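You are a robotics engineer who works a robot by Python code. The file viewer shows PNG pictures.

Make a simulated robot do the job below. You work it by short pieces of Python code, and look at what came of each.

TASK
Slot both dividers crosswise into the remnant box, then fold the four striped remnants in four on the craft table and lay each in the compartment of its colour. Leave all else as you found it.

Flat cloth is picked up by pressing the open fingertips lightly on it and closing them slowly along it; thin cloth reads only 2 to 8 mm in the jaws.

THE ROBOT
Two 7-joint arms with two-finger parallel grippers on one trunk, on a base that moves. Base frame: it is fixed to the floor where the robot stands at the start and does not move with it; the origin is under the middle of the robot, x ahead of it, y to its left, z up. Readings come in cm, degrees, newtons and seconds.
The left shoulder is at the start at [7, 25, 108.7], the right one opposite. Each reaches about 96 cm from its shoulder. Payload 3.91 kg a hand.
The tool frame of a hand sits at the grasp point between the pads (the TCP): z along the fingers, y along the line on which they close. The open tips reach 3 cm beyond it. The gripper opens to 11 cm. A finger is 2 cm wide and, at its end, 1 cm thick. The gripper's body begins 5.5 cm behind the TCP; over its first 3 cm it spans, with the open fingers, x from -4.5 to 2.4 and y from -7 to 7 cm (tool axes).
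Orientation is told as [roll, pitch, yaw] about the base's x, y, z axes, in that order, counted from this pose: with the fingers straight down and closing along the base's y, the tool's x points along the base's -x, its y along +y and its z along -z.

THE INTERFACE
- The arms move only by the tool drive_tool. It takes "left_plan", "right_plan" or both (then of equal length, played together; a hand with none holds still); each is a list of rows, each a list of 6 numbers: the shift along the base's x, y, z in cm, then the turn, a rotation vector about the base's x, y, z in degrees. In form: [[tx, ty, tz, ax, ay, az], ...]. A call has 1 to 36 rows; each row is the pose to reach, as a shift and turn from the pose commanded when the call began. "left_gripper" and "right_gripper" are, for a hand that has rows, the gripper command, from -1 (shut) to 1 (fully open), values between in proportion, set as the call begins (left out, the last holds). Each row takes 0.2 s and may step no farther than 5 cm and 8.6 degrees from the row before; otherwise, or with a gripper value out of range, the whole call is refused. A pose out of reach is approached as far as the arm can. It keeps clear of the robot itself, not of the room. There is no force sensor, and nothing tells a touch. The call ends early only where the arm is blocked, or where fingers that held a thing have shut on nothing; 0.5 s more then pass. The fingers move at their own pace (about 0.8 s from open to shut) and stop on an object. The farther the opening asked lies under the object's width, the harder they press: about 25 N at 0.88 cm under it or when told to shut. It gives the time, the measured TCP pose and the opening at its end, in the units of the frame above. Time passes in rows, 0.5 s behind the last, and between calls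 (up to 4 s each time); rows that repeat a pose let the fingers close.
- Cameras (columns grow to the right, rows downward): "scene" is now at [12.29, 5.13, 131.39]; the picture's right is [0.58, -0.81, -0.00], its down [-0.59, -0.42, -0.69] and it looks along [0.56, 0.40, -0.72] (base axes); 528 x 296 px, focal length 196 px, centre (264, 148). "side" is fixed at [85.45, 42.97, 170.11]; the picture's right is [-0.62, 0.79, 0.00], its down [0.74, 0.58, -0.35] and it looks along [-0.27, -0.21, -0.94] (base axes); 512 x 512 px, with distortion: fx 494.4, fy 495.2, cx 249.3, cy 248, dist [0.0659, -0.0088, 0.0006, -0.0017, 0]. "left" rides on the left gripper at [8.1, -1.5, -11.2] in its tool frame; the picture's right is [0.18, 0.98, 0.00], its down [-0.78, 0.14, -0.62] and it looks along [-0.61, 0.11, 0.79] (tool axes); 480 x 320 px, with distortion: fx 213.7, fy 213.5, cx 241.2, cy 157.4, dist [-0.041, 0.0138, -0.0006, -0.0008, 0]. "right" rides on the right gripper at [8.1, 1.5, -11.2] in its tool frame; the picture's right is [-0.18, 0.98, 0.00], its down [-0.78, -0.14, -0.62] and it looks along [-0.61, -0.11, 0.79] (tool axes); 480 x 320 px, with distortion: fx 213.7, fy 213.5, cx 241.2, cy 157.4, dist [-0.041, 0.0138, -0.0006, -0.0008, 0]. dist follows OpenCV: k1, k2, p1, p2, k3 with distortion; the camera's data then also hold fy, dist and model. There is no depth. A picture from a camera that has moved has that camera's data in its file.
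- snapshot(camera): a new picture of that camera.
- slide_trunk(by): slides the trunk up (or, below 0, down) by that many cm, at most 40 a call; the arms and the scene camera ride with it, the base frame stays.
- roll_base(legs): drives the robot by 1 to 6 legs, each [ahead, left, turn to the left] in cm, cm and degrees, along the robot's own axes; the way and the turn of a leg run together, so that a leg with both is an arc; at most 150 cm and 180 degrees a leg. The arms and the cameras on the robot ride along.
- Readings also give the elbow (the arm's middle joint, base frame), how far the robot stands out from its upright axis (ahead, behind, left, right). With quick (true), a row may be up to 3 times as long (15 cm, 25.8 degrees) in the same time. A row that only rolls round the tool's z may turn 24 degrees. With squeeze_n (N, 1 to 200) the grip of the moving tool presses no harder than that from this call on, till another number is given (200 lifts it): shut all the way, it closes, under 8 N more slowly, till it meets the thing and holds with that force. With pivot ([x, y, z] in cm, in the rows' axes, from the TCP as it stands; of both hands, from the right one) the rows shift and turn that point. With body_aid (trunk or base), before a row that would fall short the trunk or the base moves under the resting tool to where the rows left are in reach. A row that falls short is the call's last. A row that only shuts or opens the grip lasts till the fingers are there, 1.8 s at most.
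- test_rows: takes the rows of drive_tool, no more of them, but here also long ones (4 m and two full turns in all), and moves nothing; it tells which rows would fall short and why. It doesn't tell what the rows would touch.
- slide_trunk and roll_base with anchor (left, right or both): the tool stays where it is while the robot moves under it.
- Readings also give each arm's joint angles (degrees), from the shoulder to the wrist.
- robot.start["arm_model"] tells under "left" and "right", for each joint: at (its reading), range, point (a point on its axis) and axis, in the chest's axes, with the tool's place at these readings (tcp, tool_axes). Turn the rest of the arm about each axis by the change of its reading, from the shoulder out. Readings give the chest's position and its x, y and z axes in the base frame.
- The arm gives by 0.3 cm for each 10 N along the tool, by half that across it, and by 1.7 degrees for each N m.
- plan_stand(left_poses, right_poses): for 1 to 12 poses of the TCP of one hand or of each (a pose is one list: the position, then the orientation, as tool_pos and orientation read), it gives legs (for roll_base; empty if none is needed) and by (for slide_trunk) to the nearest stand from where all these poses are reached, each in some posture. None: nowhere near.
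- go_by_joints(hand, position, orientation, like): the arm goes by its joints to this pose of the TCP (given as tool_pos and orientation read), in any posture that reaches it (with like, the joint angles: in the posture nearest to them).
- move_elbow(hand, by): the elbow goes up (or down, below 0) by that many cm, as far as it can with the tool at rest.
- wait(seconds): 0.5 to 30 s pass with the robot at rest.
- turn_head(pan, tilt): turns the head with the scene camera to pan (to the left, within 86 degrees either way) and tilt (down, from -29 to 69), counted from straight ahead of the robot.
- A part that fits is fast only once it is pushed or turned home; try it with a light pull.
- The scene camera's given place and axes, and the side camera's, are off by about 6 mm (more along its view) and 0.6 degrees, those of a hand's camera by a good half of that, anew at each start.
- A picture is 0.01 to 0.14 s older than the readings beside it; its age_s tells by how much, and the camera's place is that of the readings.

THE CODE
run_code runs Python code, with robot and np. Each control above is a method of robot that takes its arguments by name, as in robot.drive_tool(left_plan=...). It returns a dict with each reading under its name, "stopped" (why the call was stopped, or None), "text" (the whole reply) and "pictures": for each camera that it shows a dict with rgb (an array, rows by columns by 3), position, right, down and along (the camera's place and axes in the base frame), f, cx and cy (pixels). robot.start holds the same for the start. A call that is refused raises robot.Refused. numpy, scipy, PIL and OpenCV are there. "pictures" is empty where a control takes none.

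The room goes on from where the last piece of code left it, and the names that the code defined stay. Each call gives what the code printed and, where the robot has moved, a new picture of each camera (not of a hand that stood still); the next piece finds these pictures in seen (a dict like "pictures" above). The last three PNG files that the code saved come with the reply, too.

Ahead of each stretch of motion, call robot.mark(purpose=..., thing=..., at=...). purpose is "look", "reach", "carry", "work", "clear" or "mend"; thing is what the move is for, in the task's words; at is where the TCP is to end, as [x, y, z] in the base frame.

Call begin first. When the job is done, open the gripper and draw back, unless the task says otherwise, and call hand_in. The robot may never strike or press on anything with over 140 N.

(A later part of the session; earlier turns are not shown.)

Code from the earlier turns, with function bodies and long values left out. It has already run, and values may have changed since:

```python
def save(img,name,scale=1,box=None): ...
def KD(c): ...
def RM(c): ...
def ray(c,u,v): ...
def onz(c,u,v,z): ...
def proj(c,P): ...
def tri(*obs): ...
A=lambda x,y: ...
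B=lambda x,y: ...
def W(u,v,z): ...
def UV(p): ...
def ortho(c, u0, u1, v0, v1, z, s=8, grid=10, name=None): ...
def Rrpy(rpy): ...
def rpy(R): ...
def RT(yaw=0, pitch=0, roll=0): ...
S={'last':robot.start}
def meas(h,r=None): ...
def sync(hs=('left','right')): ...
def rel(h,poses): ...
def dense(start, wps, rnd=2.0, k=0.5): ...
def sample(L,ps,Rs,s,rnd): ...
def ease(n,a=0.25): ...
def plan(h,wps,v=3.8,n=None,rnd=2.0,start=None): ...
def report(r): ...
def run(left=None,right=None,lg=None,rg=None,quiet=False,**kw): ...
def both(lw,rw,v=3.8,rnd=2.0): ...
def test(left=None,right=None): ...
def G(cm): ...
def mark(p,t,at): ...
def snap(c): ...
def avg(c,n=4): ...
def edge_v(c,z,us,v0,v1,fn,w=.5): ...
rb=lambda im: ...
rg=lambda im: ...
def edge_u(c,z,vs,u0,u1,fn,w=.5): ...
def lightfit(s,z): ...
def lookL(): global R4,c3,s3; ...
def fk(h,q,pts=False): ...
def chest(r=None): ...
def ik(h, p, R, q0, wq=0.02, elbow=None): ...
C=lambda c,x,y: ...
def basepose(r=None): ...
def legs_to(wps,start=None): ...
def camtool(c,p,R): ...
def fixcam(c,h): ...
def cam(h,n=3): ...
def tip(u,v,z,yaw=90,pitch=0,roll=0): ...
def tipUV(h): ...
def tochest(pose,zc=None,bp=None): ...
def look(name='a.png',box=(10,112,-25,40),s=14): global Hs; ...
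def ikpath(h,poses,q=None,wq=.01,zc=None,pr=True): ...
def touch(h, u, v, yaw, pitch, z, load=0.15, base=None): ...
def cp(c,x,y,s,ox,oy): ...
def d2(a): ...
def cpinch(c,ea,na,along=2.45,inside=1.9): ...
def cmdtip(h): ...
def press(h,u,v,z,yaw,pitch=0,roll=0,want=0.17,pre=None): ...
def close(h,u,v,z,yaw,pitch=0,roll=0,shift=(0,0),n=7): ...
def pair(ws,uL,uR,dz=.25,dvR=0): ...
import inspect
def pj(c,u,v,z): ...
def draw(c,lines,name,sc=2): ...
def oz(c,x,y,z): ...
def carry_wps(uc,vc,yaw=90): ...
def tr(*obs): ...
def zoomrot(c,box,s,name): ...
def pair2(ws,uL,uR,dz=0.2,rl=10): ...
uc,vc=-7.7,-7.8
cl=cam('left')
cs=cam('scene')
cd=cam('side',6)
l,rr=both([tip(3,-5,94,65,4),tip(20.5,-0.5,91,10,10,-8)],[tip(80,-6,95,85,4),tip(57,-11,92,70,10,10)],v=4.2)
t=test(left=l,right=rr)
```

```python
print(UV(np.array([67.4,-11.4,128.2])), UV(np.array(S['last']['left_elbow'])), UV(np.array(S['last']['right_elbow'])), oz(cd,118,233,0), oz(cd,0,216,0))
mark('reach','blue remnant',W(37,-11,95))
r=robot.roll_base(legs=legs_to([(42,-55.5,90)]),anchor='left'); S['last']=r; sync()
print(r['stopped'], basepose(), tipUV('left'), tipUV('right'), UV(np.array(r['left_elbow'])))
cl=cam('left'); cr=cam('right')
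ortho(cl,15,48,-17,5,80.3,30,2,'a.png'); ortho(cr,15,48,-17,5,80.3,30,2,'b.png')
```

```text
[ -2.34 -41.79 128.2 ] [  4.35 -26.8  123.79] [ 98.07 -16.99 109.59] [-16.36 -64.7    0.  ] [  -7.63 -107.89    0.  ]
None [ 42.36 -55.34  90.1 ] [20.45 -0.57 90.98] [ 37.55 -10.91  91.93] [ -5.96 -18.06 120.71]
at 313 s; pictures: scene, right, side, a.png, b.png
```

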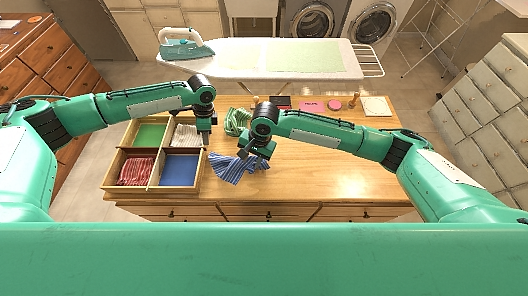

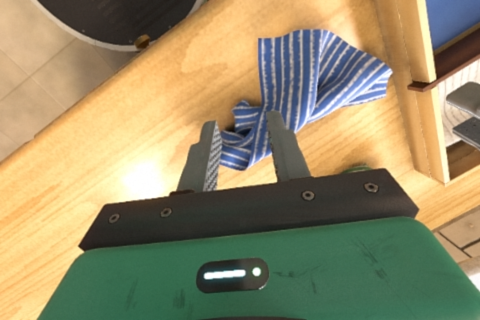

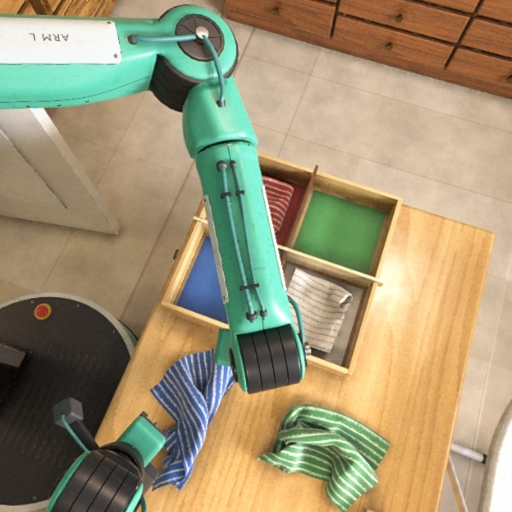

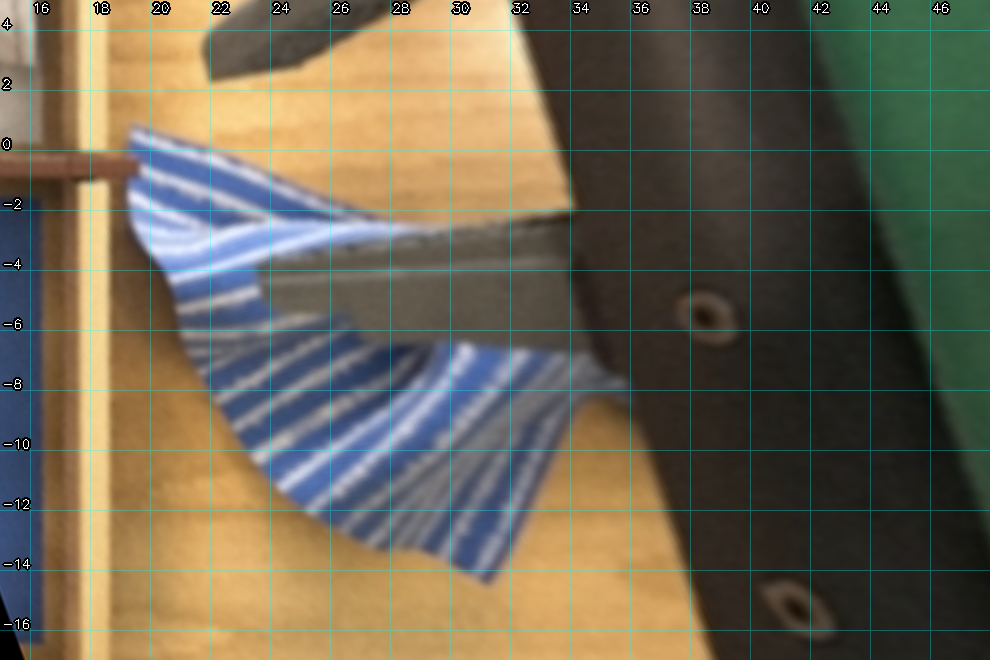

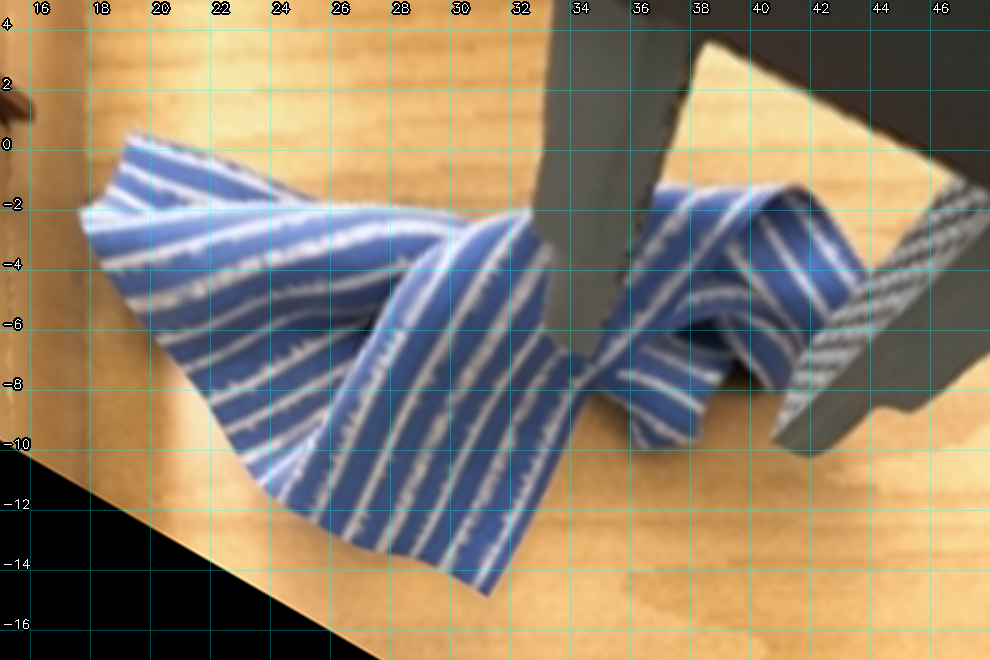

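```python
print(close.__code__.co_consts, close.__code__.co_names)
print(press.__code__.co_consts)
PL=(20.95,-0.9,-20); PR=(31.2,-12.6,64)
mark('reach','blue remnant',W(PL[0],PL[1],85))
l,rr=both([tip(21.1,-0.9,86.5,-15,7,-3),tip(PL[0],PL[1],83,PL[2],6,-1.2)],[tip(32.5,-12.4,86.5,65,6,3),tip(PR[0],PR[1],83,PR[2],5,1.2)],v=3.0)
t=test(left=l,right=rr)
if 'every row' in t['text']:
    r=run(left=l,right=rr,lg=G(3.2),rg=G(3.2))
    cl=cam('left'); cr=cam('right')
    ortho(cl,14,30,-9,6,80.2,44,1,'a.png'); ortho(cr,23,39,-19,-4,80.2,44,1,'b.png')
```

```text
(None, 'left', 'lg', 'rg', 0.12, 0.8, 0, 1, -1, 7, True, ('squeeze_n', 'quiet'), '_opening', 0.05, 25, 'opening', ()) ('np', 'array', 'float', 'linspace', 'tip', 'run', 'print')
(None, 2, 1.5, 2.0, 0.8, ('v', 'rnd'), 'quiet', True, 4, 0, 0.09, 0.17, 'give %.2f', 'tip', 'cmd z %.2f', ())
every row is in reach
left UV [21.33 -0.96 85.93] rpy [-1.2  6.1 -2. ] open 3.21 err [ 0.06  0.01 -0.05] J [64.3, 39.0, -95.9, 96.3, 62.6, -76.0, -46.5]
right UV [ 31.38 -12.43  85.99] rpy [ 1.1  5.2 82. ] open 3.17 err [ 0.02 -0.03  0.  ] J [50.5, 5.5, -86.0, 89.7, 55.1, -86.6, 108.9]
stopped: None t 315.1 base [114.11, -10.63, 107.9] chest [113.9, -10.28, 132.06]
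at 315 s; pictures: scene, right, left, side, a.png, b.png
```

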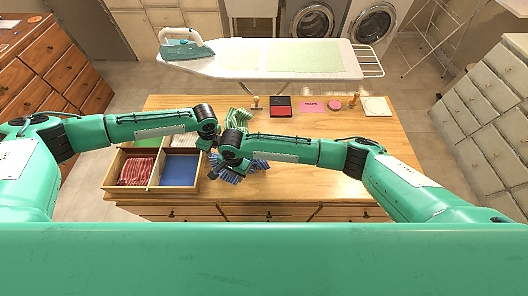

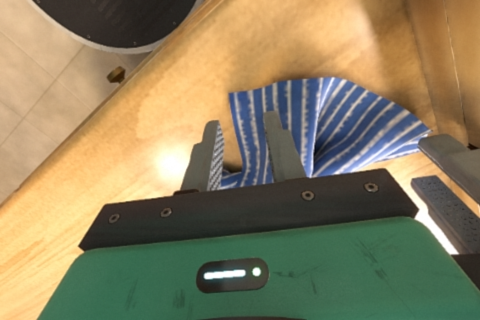

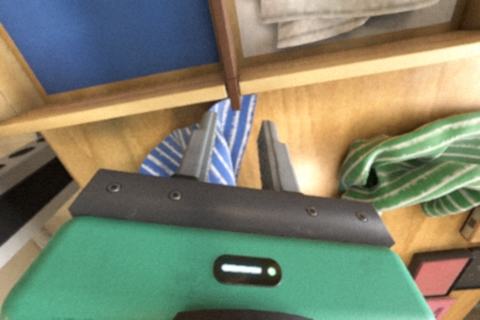

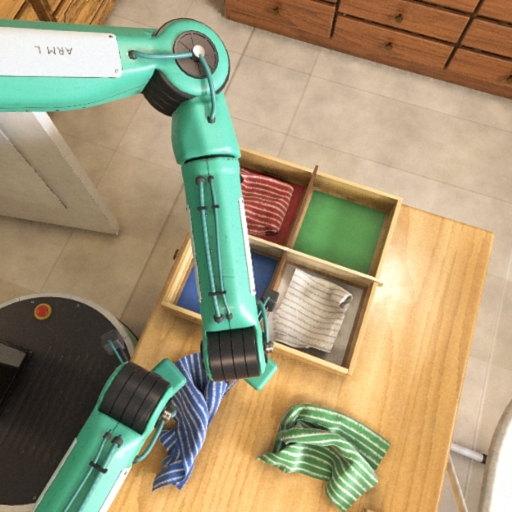

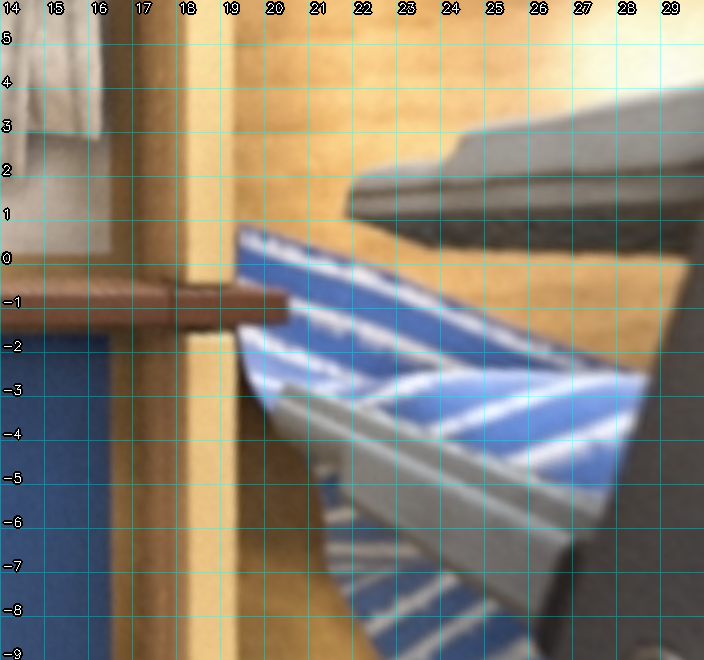

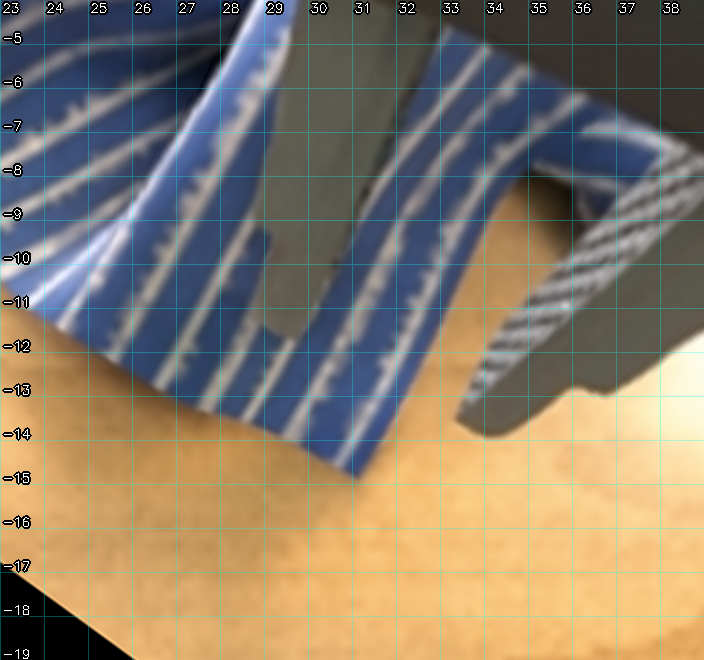

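```python
def press2(Lp,Rp,want=0.22):
    # Lp=(u,v,z,yaw,pitch,roll)
    Lp=list(Lp);Rp=list(Rp)
    def up(P,d): return tip(P[0],P[1],P[2]+d,*P[3:])
    l,rr=both([up(Lp,0.7)],[up(Rp,0.7)],v=1.5)
    l=l+[up(Lp,0.3),up(Lp,0)]; rr=rr+[up(Rp,0.3),up(Rp,0)]
    run(left=l,right=rr,quiet=True)
    gl=tipUV('left')[2]-Lp[2]; gr=tipUV('right')[2]-Rp[2]+0.1
    print('give',round(gl,2),round(gr,2),tipUV('left'),tipUV('right'))
    return Lp,Rp,gl,gr
print(type(l),type(l[0]),type(tip(1,1,90)))
Lp,Rp,gl,gr=press2((20.95,-0.9,80.0,-20,6,-1.2),(31.2,-12.6,80.15,64,5,1.2))
cl=cam('left'); cr=cam('right')
zoomrot(cl,(150,40,330,190),4,'a.png'); zoomrot(cr,(150,40,330,190),4,'b.png')
```

```text
<class 'list'> <class 'tuple'> <class 'tuple'>
give 0.17 0.32 [20.98 -0.92 80.17] [ 31.22 -12.56  80.37]
at 316 s; pictures: scene, right, left, side, a.png, b.png
```

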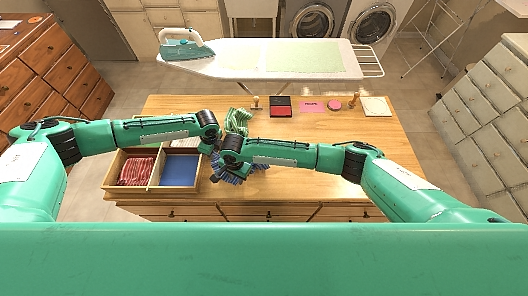

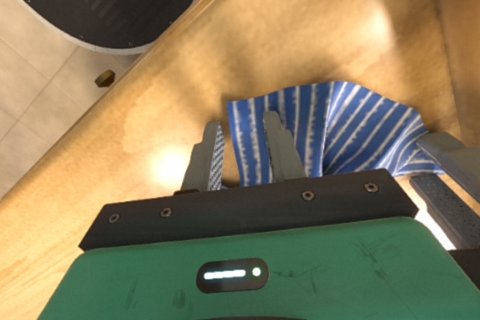

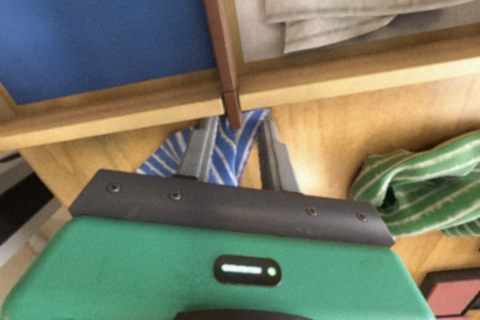

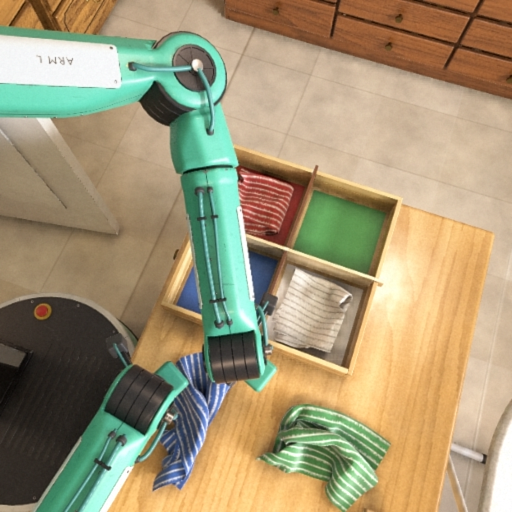

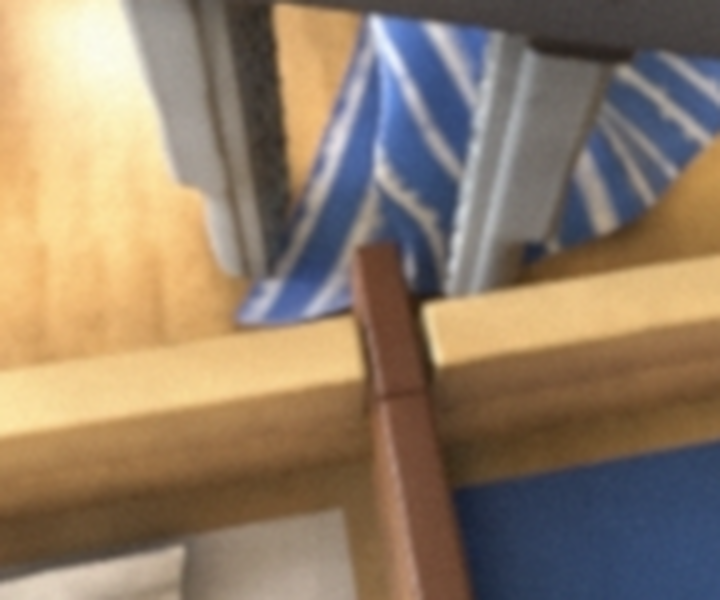

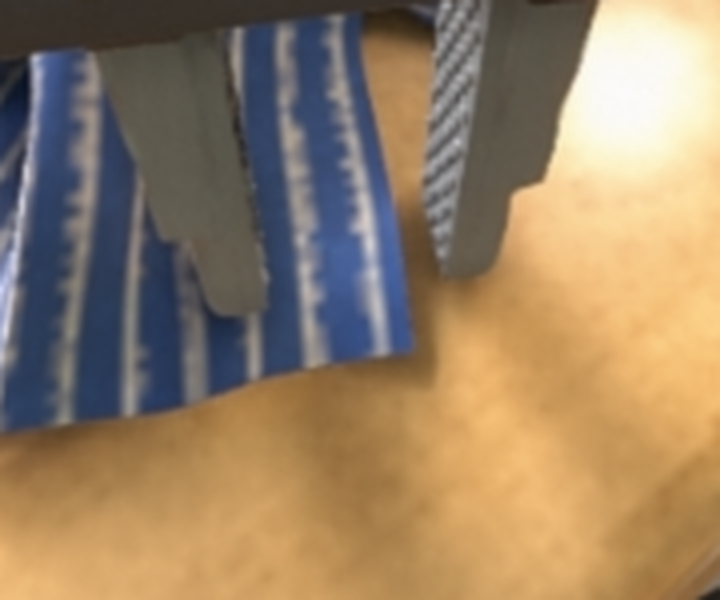

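```python
def close2(Lp,Rp,sl,sr,n=6):
    def rows(P,s): return [tip(P[0]+s[0]*f,P[1]+s[1]*f,P[2],*P[3:]) for f in np.linspace(0.12,1,n)]
    l=rows(Lp,sl); rr=rows(Rp,sr)
    r=run(left=l,right=rr,lg=-1,rg=-1,squeeze_n=7,quiet=True); o=(r['left_opening'],r['right_opening'])
    r=run(left=[l[-1]]*2,right=[rr[-1]]*2,lg=-1,rg=-1,squeeze_n=25,quiet=True)
    print('openings',o,(r['left_opening'],r['right_opening']),tipUV('left'),tipUV('right'))
mark('work','blue remnant',W(20.5,-2.2,83))
close2(Lp,Rp,1.4*np.array(d2(250))[:2],1.4*np.array(d2(154))[:2])
cl=cam('left'); cr=cam('right')
zoomrot(cl,(150,40,330,190),4,'a.png'); zoomrot(cr,(150,40,330,190),4,'b.png')
```

```text
openings (0.9, 0.9) (0.4, 0.29) [20.51 -2.25 80.23] [ 29.89 -11.94  80.42]
at 319 s; pictures: scene, right, left, side, a.png, b.png
```

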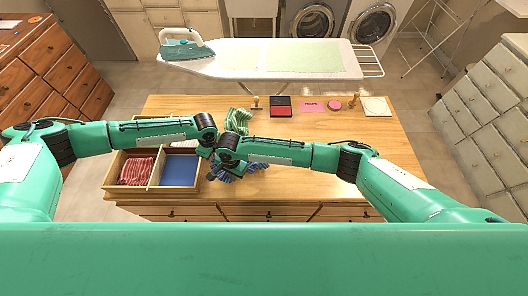

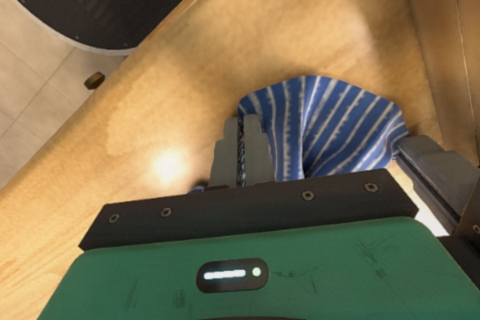

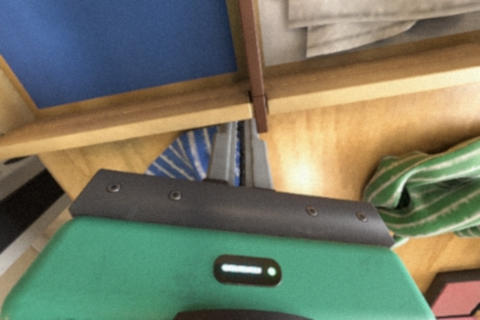

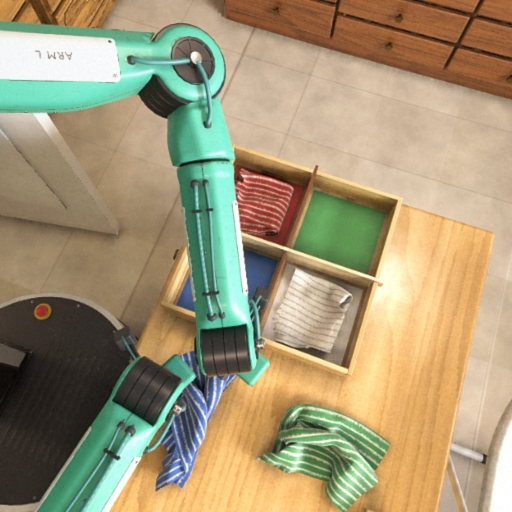

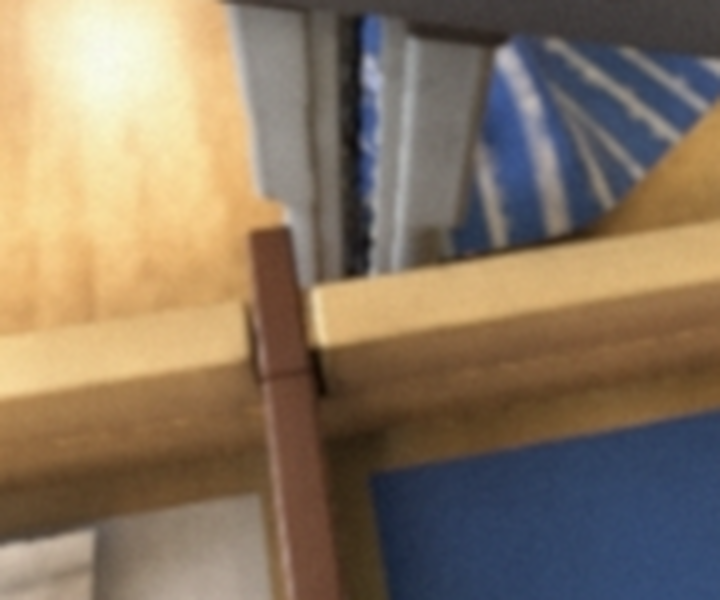

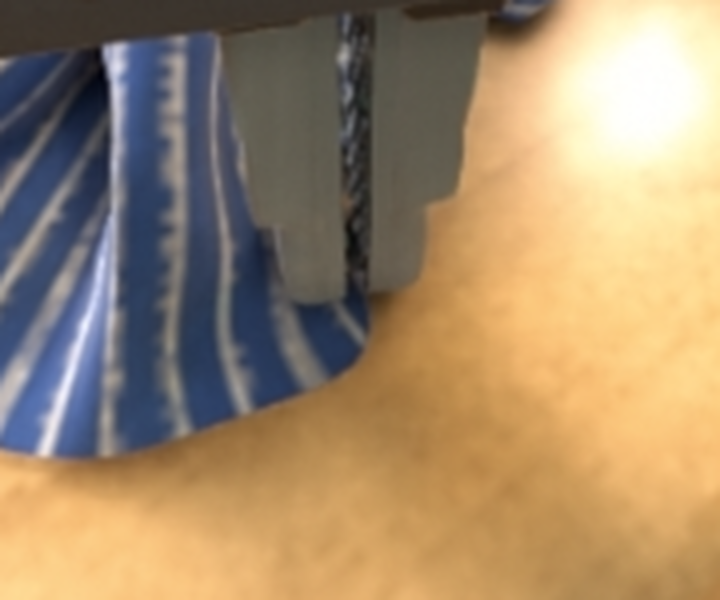

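```python
mark('carry','blue remnant',W(43.5,-11,108))
l,rr=both([tip(22.8,-2.6,85,-14,8,-4),tip(30.5,-5,95.5,28,12,-7),tip(39,-9,103,68,18,-7),tip(43.5,-11,105,90,22,-5)],
          [tip(32.6,-12,85,65,8,4),tip(44,-11.8,95.5,74,12,7),tip(55,-11,103,85,18,7),tip(60.3,-11,105.2,90,22,5)],v=3.4)
t=test(left=l,right=rr); print(len(l))
if 'every row' in t['text']:
    r=run(left=l,right=rr)
    cl=cam('left'); cs=cam('scene'); cr=cam('right')
    zoomrot(cl,(0,0,480,200),2,'a.png'); zoomrot(cr,(0,0,480,200),2,'b.png'); save(cs['rgb'],'c.png',6,(230,80,370,210))
```

```text
every row is in reach
21
left UV [ 43.3   -9.83 107.83] rpy [ -5.1  22.1 107.6] open 0.22 err [0.04 0.07 0.06] J [73.3, 19.5, -79.7, 101.7, 97.9, -95.8, 83.1]
right UV [ 60.6   -9.91 107.96] rpy [  5.2  22.2 108. ] open 0.18 err [ 0.05 -0.02 -0.01] J [66.5, 45.4, -70.5, 113.2, 98.3, -102.4, 69.2]
stopped: None t 324.0 base [114.11, -10.63, 107.9] chest [114.09, -10.2, 131.94]
at 325 s; pictures: scene, right, left, side, a.png, b.png, c.png
```

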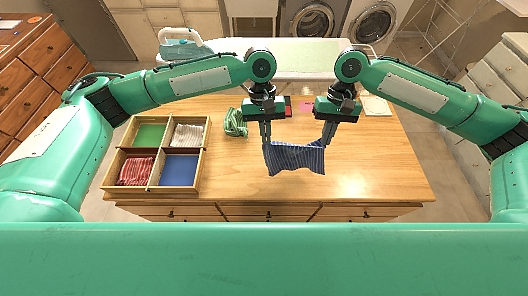

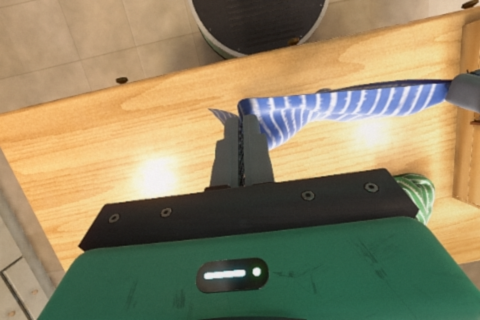

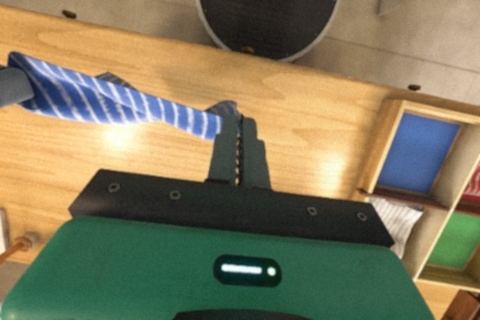

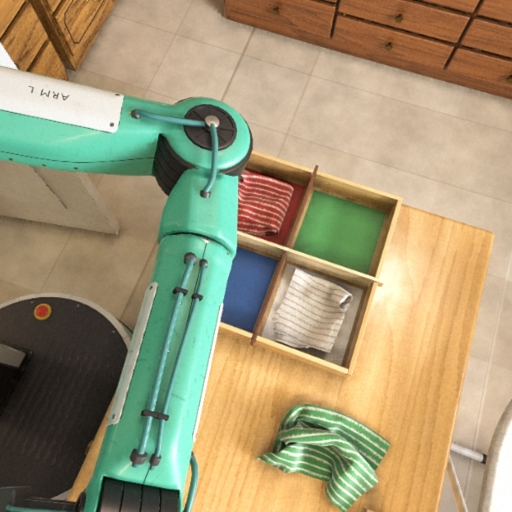

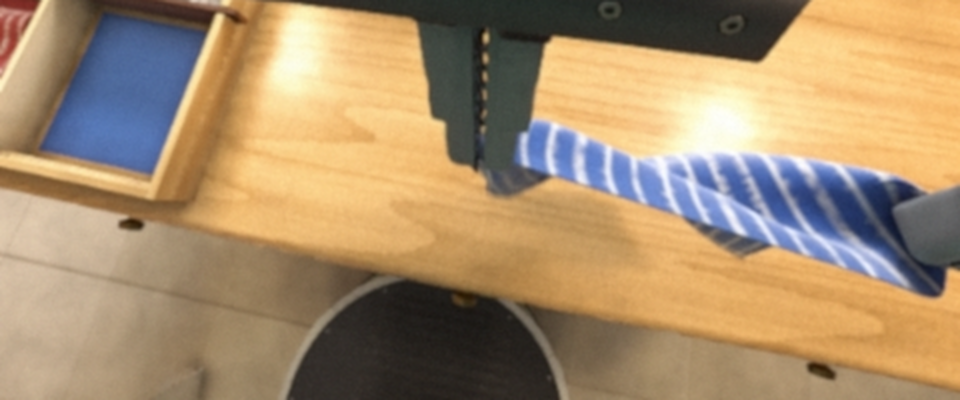

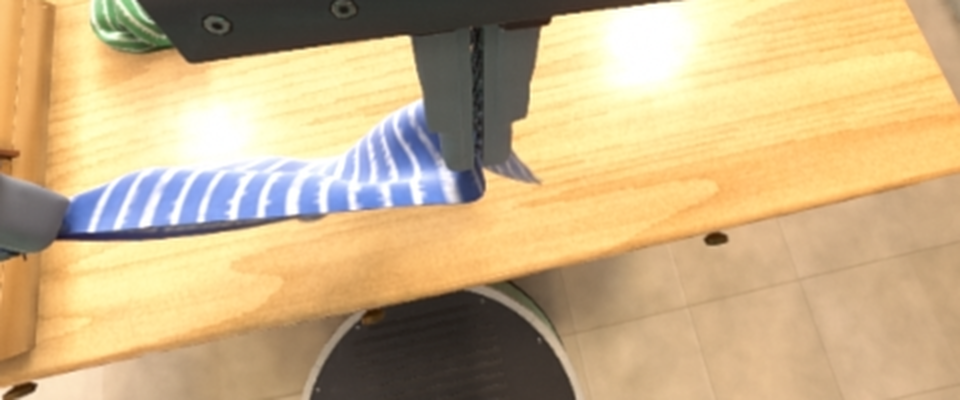

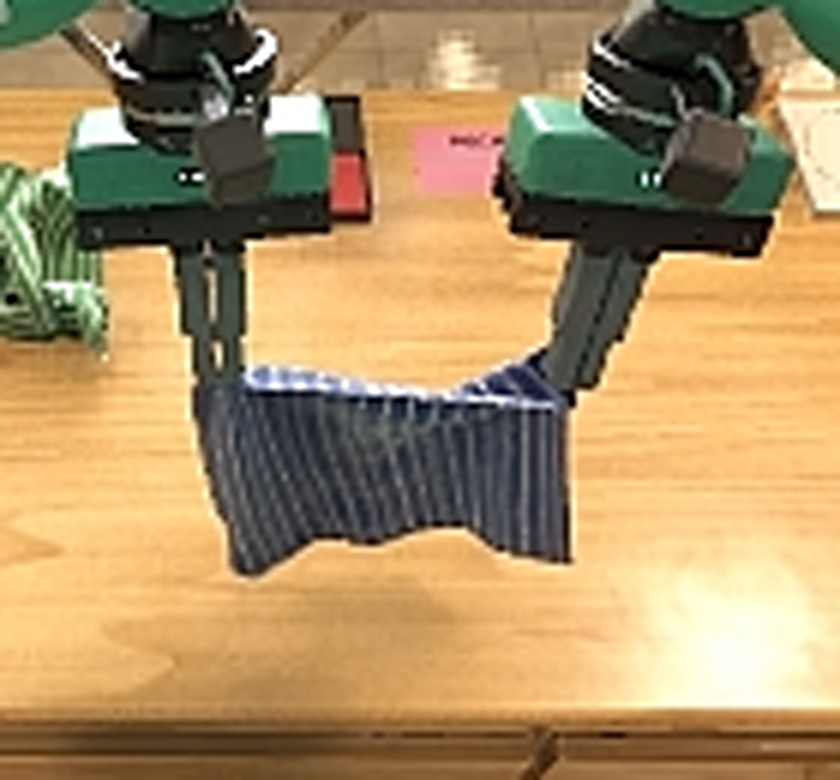

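```python
UL,UR=43.4,60.6
mark('work','blue remnant',W(UL,10,90))
l,rr=both(*pair2([(-11.5,102,22),(-7.5,96,22),(-1.5,90.5,22),(4.5,87.8,20),(8.5,87,18)],UL,UR,dz=0.15,rl=5),v=2.8)
t=test(left=l,right=rr)
if 'every row' in t['text']:
    r=run(left=l,right=rr)
    cl=cam('left'); cs=cam('scene'); cr=cam('right')
    ortho(cl,34,70,-10,16,80.2,24,2,'a.png'); ortho(cr,34,70,-10,16,80.2,24,2,'b.png'); ortho(cs,34,70,-12,20,80.2,24,2,'c.png')
```

```text
every row is in reach
left UV [43.32  9.4  89.77] rpy [ -5.1  18.1 107.5] open 0.22 err [ 0.18  0.03 -0.07] J [67.0, 3.3, -84.5, 48.6, 86.2, -87.0, 44.5]
right UV [60.72  9.33 89.89] rpy [  5.3  18.1 107.9] open 0.18 err [-0.11 -0.14 -0.1 ] J [62.6, 25.7, -76.6, 63.7, 82.4, -91.1, 36.8]
stopped: None t 328.5 base [114.11, -10.63, 107.9] chest [114.06, -10.09, 132.01]
at 329 s; pictures: scene, right, left, side, a.png, b.png, c.png
```

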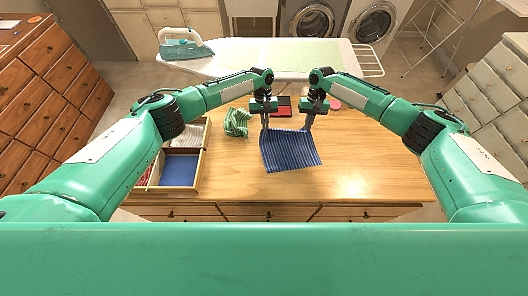

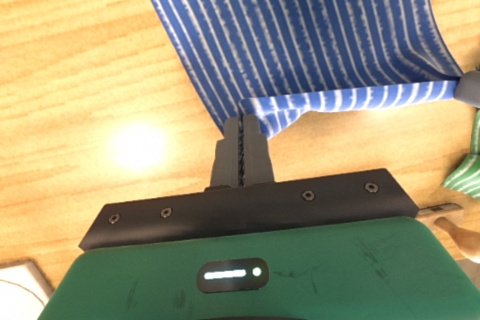

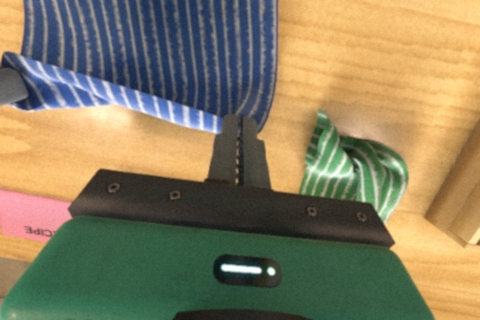

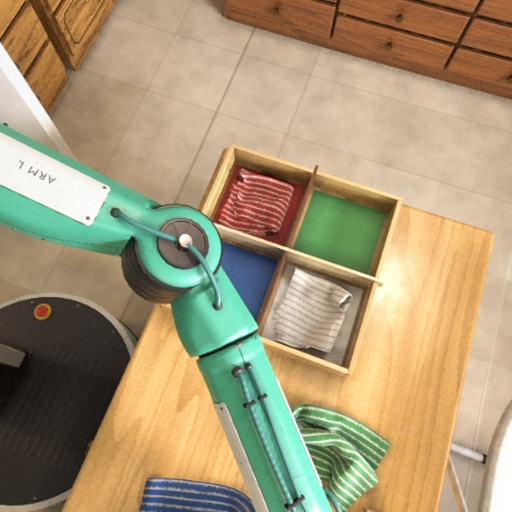

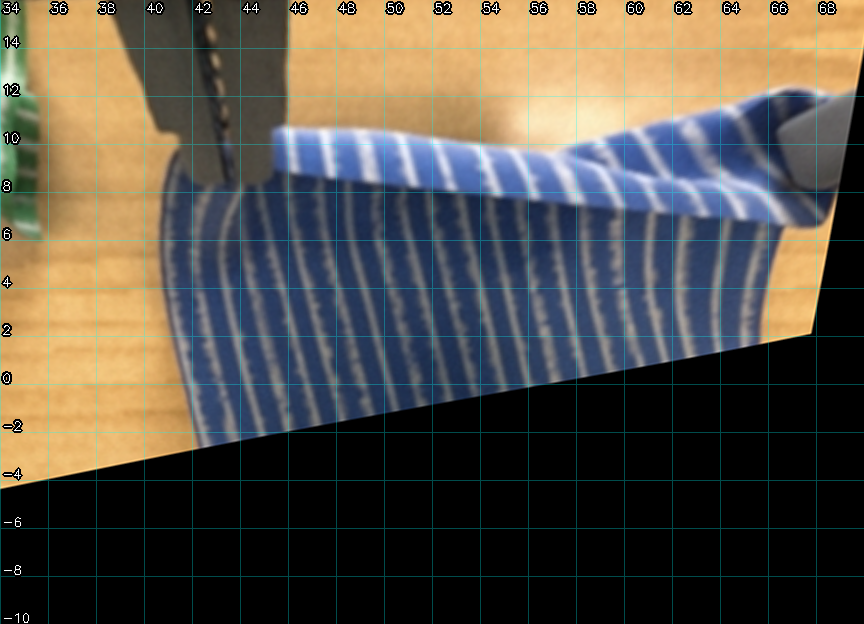

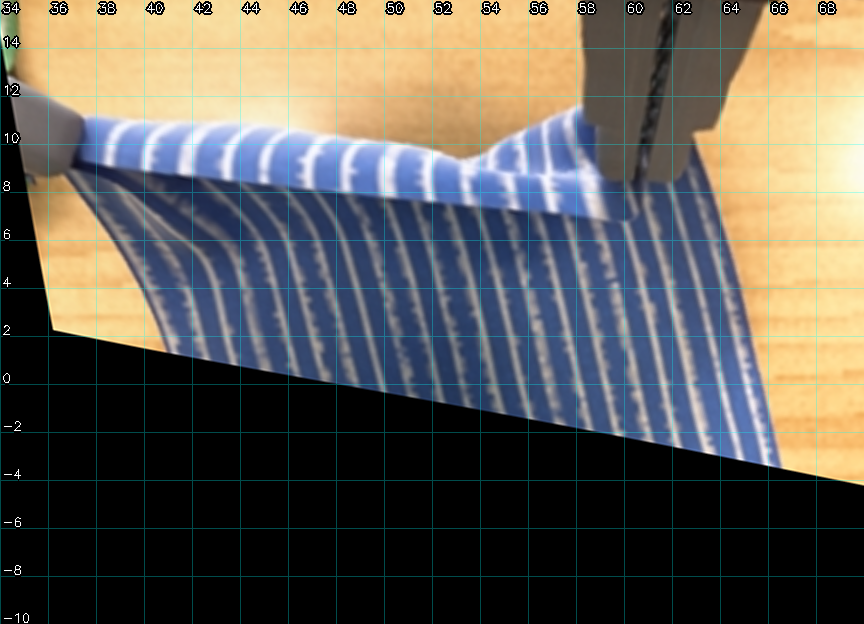

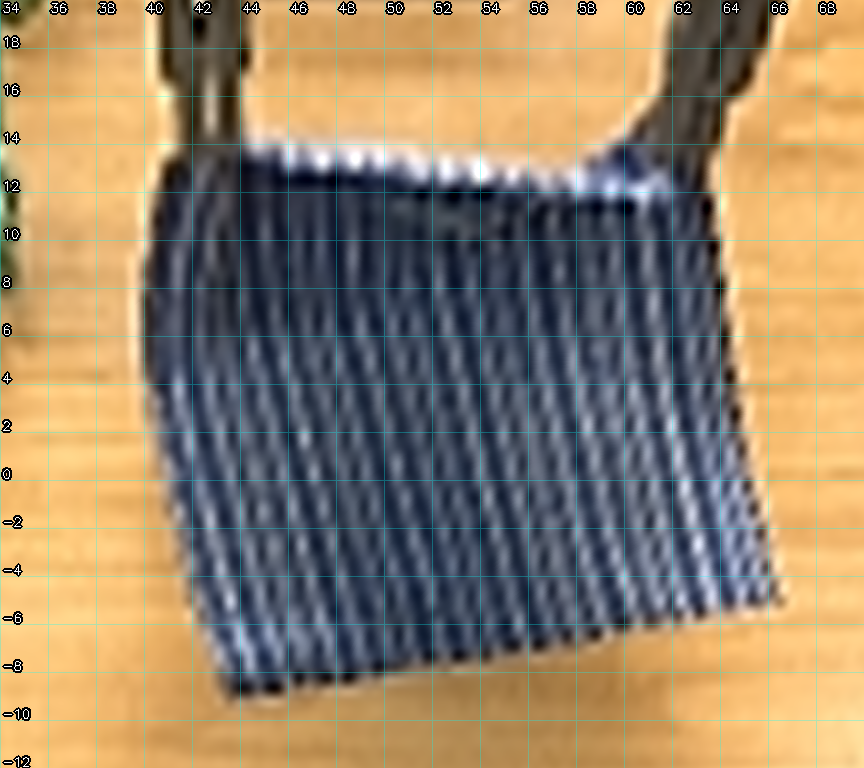

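```python
NL=np.array([44.0,-9.5]); ang=10.3
e_=np.array([np.cos(np.radians(ang)),np.sin(np.radians(ang))]); n_=np.array([-e_[1],e_[0]])
def ct(e,n,z,pitch=0,roll=0,dy=0):
    p=NL+e*e_+n*n_; return tip(p[0],p[1],z,90+ang+dy,pitch,roll)
mark('work','blue remnant',W(47,-7,87))
l,rr=both([ct(3.2,12.5,89.3,14,-5,-4),ct(3.4,6.5,88.0,8,-5),ct(3.4,1.8,84.0,3,-5)],
          [ct(20.2,12.2,88.2,14,5,-4),ct(20.4,7.3,87.0,8,5),ct(20.4,3.1,83.7,3,5)],v=2.2)
t=test(left=l,right=rr)
if 'every row' in t['text']:
    r=run(left=l,right=rr)
    cl=cam('left'); cs=cam('scene'); cr=cam('right')
    ortho(cl,38,72,-14,10,80.2,26,2,'a.png'); ortho(cr,38,72,-14,10,80.2,26,2,'b.png'); ortho(cs,38,72,-14,14,80.2,26,2,'c.png')
```

```text
every row is in reach
left UV [46.77 -6.97 86.97] rpy [ -5.1   3.3 118. ] open 0.22 err [ 0.02  0.05 -0.01] J [61.4, 14.4, -94.0, 91.9, 64.8, -75.3, 90.4]
right UV [63.68 -2.62 86.65] rpy [  5.1   2.9 118.3] open 0.18 err [-0.06 -0.04 -0.03] J [53.4, 44.0, -80.0, 98.2, 67.4, -76.7, 43.5]
stopped: None t 331.1 base [114.11, -10.63, 107.9] chest [114.12, -10.2, 131.97]
at 331 s; pictures: scene, right, left, side, a.png, b.png, c.png
```

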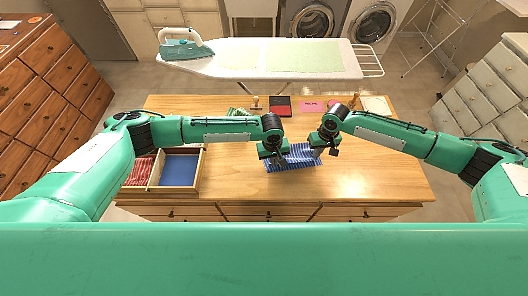

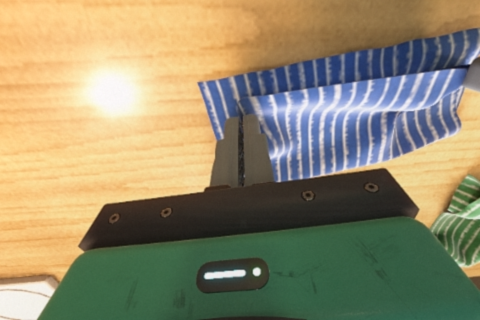

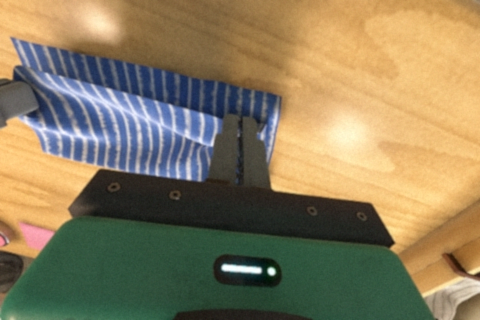

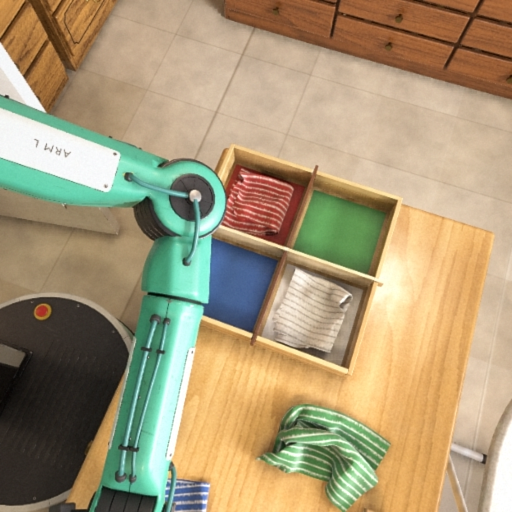

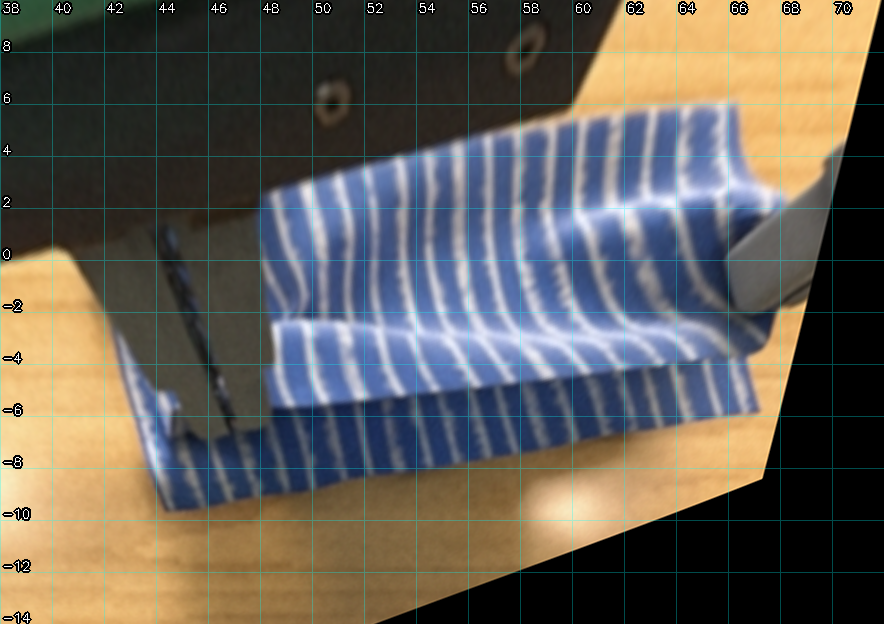

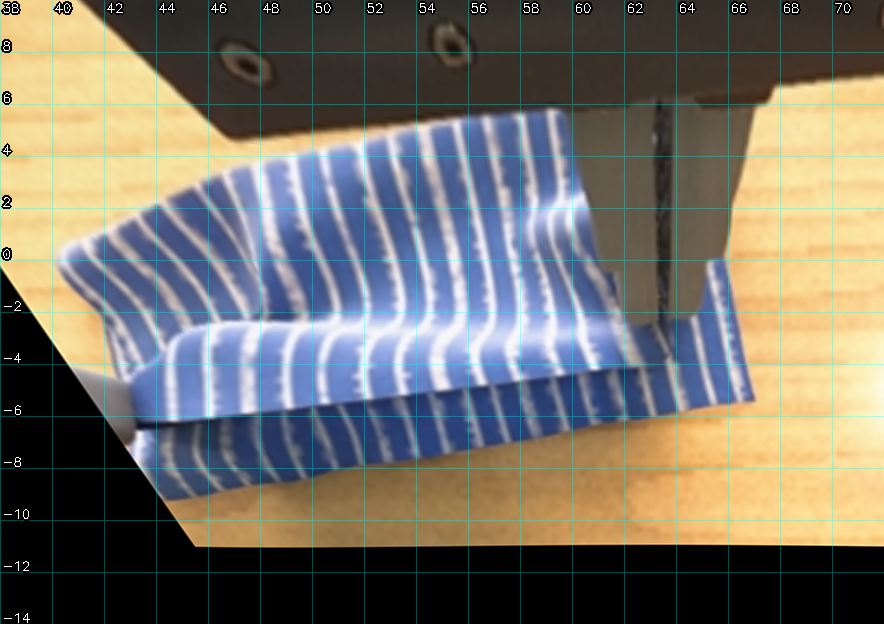

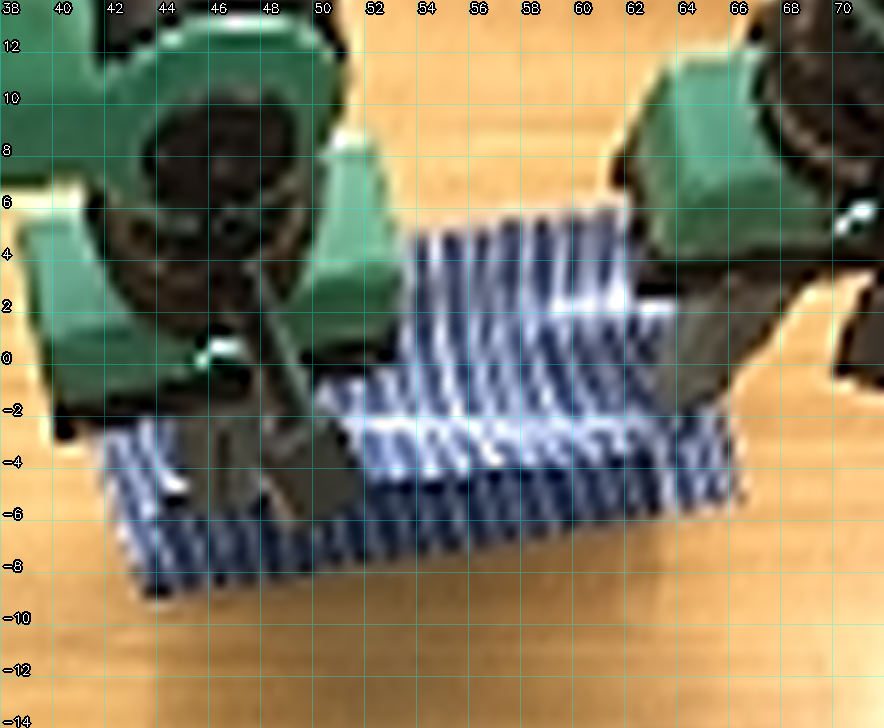

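```python
l,rr=both([ct(3.5,-0.1,81.8,3,-2)],[ct(20.5,1.6,81.9,3,2)],v=1.1)
r=run(left=l,right=rr,quiet=True)
mark('clear','blue remnant',W(45,-7,91))
l,rr=both([ct(1.8,-0.1,81.9,3,0)],[ct(22.2,1.6,82.0,3,0)],v=0.7)
l2,r2=plan('left',[ct(1.8,0.3,85,3,0),ct(2.5,2.5,89,3,0)],start=l[-1],n=4),plan('right',[ct(22.2,2,85,3,0),ct(22.5,3.5,89,3,0)],start=rr[-1],n=4)
r=run(left=l+l2,right=rr+r2,lg=G(3.8),rg=G(3.8))
cl=cam('left'); cs=cam('scene'); cr=cam('right')
ortho(cl,38,72,-14,10,80.4,26,2,'a.png'); ortho(cr,38,72,-14,10,80.4,26,2,'b.png'); ortho(cs,38,72,-14,14,80.4,26,2,'c.png')
```

```text
left UV [46.06 -6.44 92.03] rpy [  0.   3. 118.] open 3.81 err [0.07 0.02 0.03] J [66.0, 13.8, -92.5, 94.4, 68.8, -83.6, 92.1]
right UV [65.5  -1.91 92.  ] rpy [  0.   3. 118.] open 3.78 err [ 0.03 -0.03  0.  ] J [58.2, 45.9, -79.5, 102.4, 67.8, -84.3, 45.9]
stopped: None t 334.1 base [114.11, -10.63, 107.9] chest [114.13, -10.18, 132.06]
at 334 s; pictures: scene, right, left, side, a.png, b.png, c.png
```

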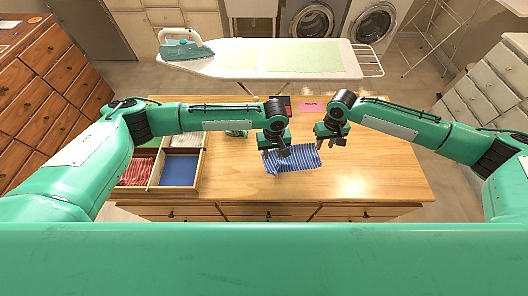

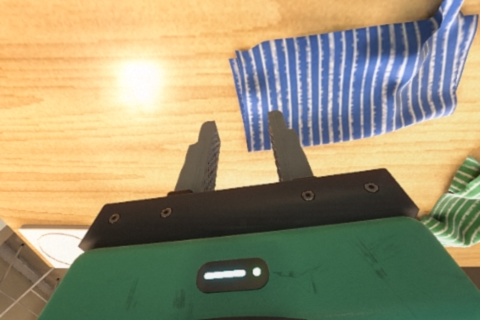

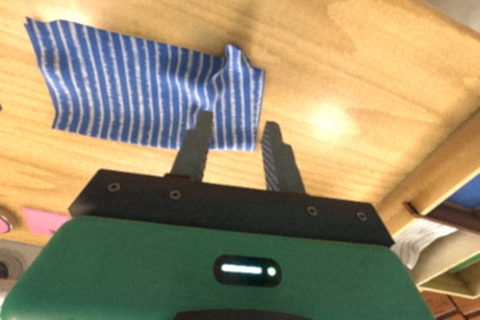

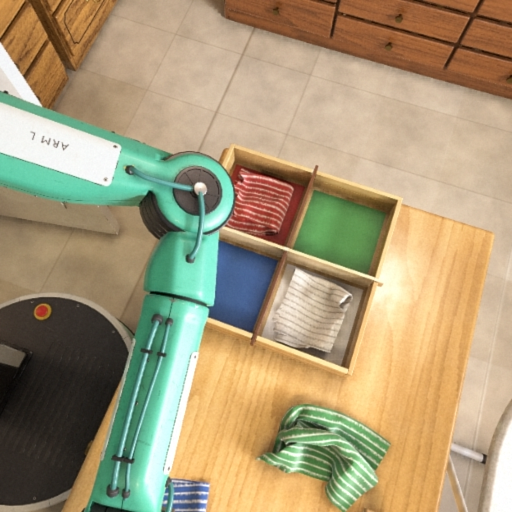

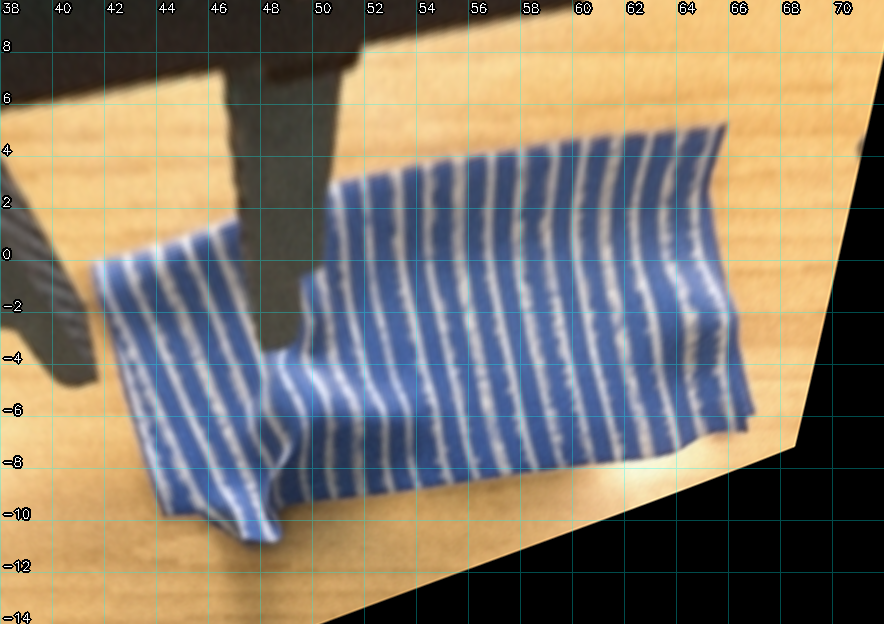

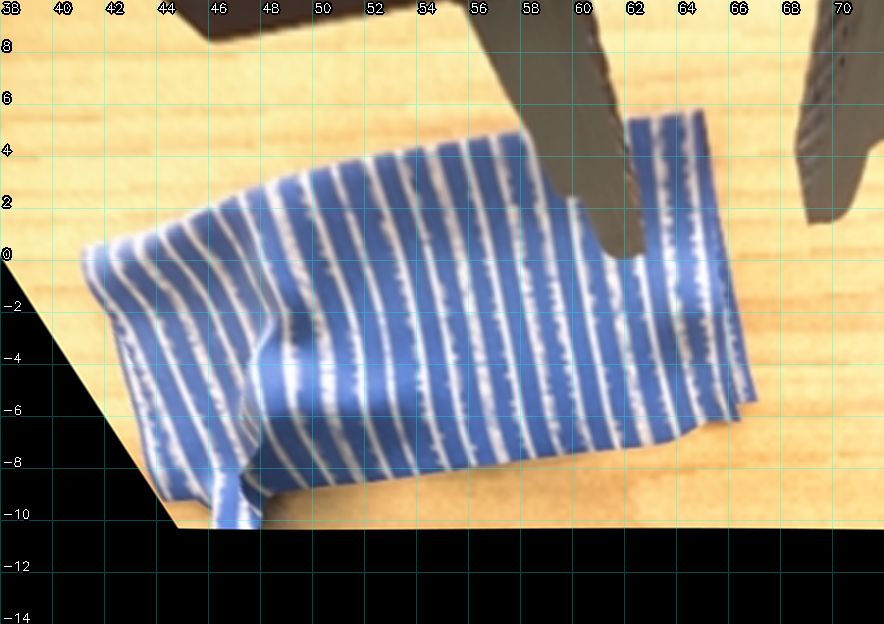

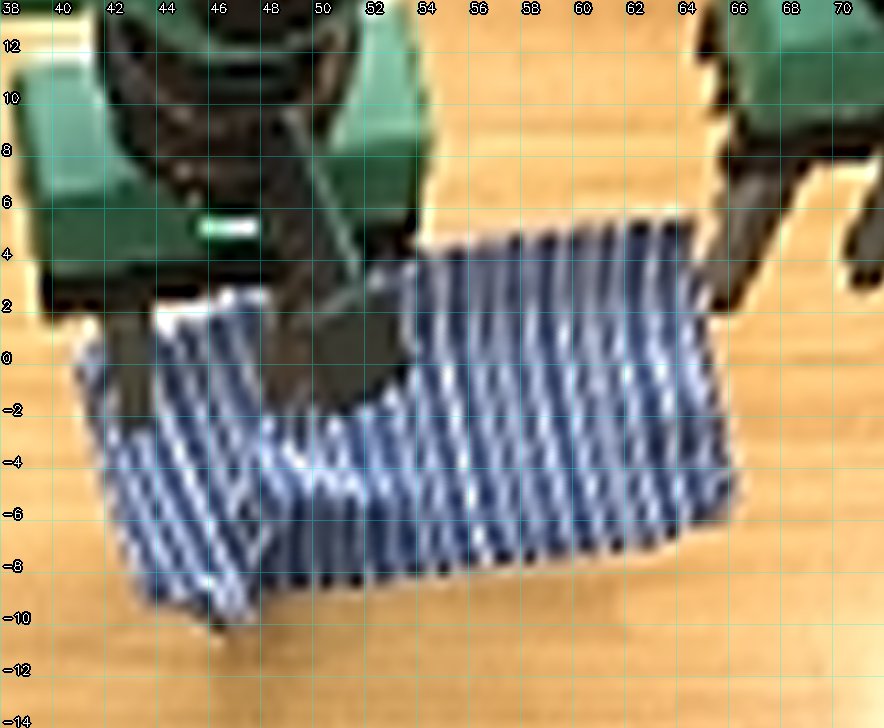

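```python
mark('reach','blue remnant',W(65,-0.4,88))
l,rr=both([tip(53,-4,89.5,100,2),tip(65,-0.45,85,99.5,0,2)],[tip(74,-2,92,98,3),tip(86,-4,95,90,0)],v=3.8)
t=test(left=l,right=rr)
if 'every row' in t['text']:
    r=run(left=l,right=rr,lg=G(3.8))
    cl=cam('left')
    ortho(cl,50,74,-10,9,80.2,36,1,'a.png')
```

```text
every row is in reach
left UV [65.11 -0.41 87.96] rpy [  2.1   0.3 117.3] open 3.81 err [ 0.    0.02 -0.04] J [64.6, -19.6, -93.8, 46.7, 68.6, -79.4, 78.8]
right UV [86.   -4.02 97.95] rpy [ -0.    0.1 108. ] open 3.78 err [ 0.   -0.02 -0.05] J [58.0, 71.2, -73.7, 105.6, 76.3, -79.2, 34.3]
stopped: None t 336.0 base [114.11, -10.64, 107.9] chest [114.38, -10.15, 131.96]
at 336 s; pictures: scene, right, left, side, a.png
```

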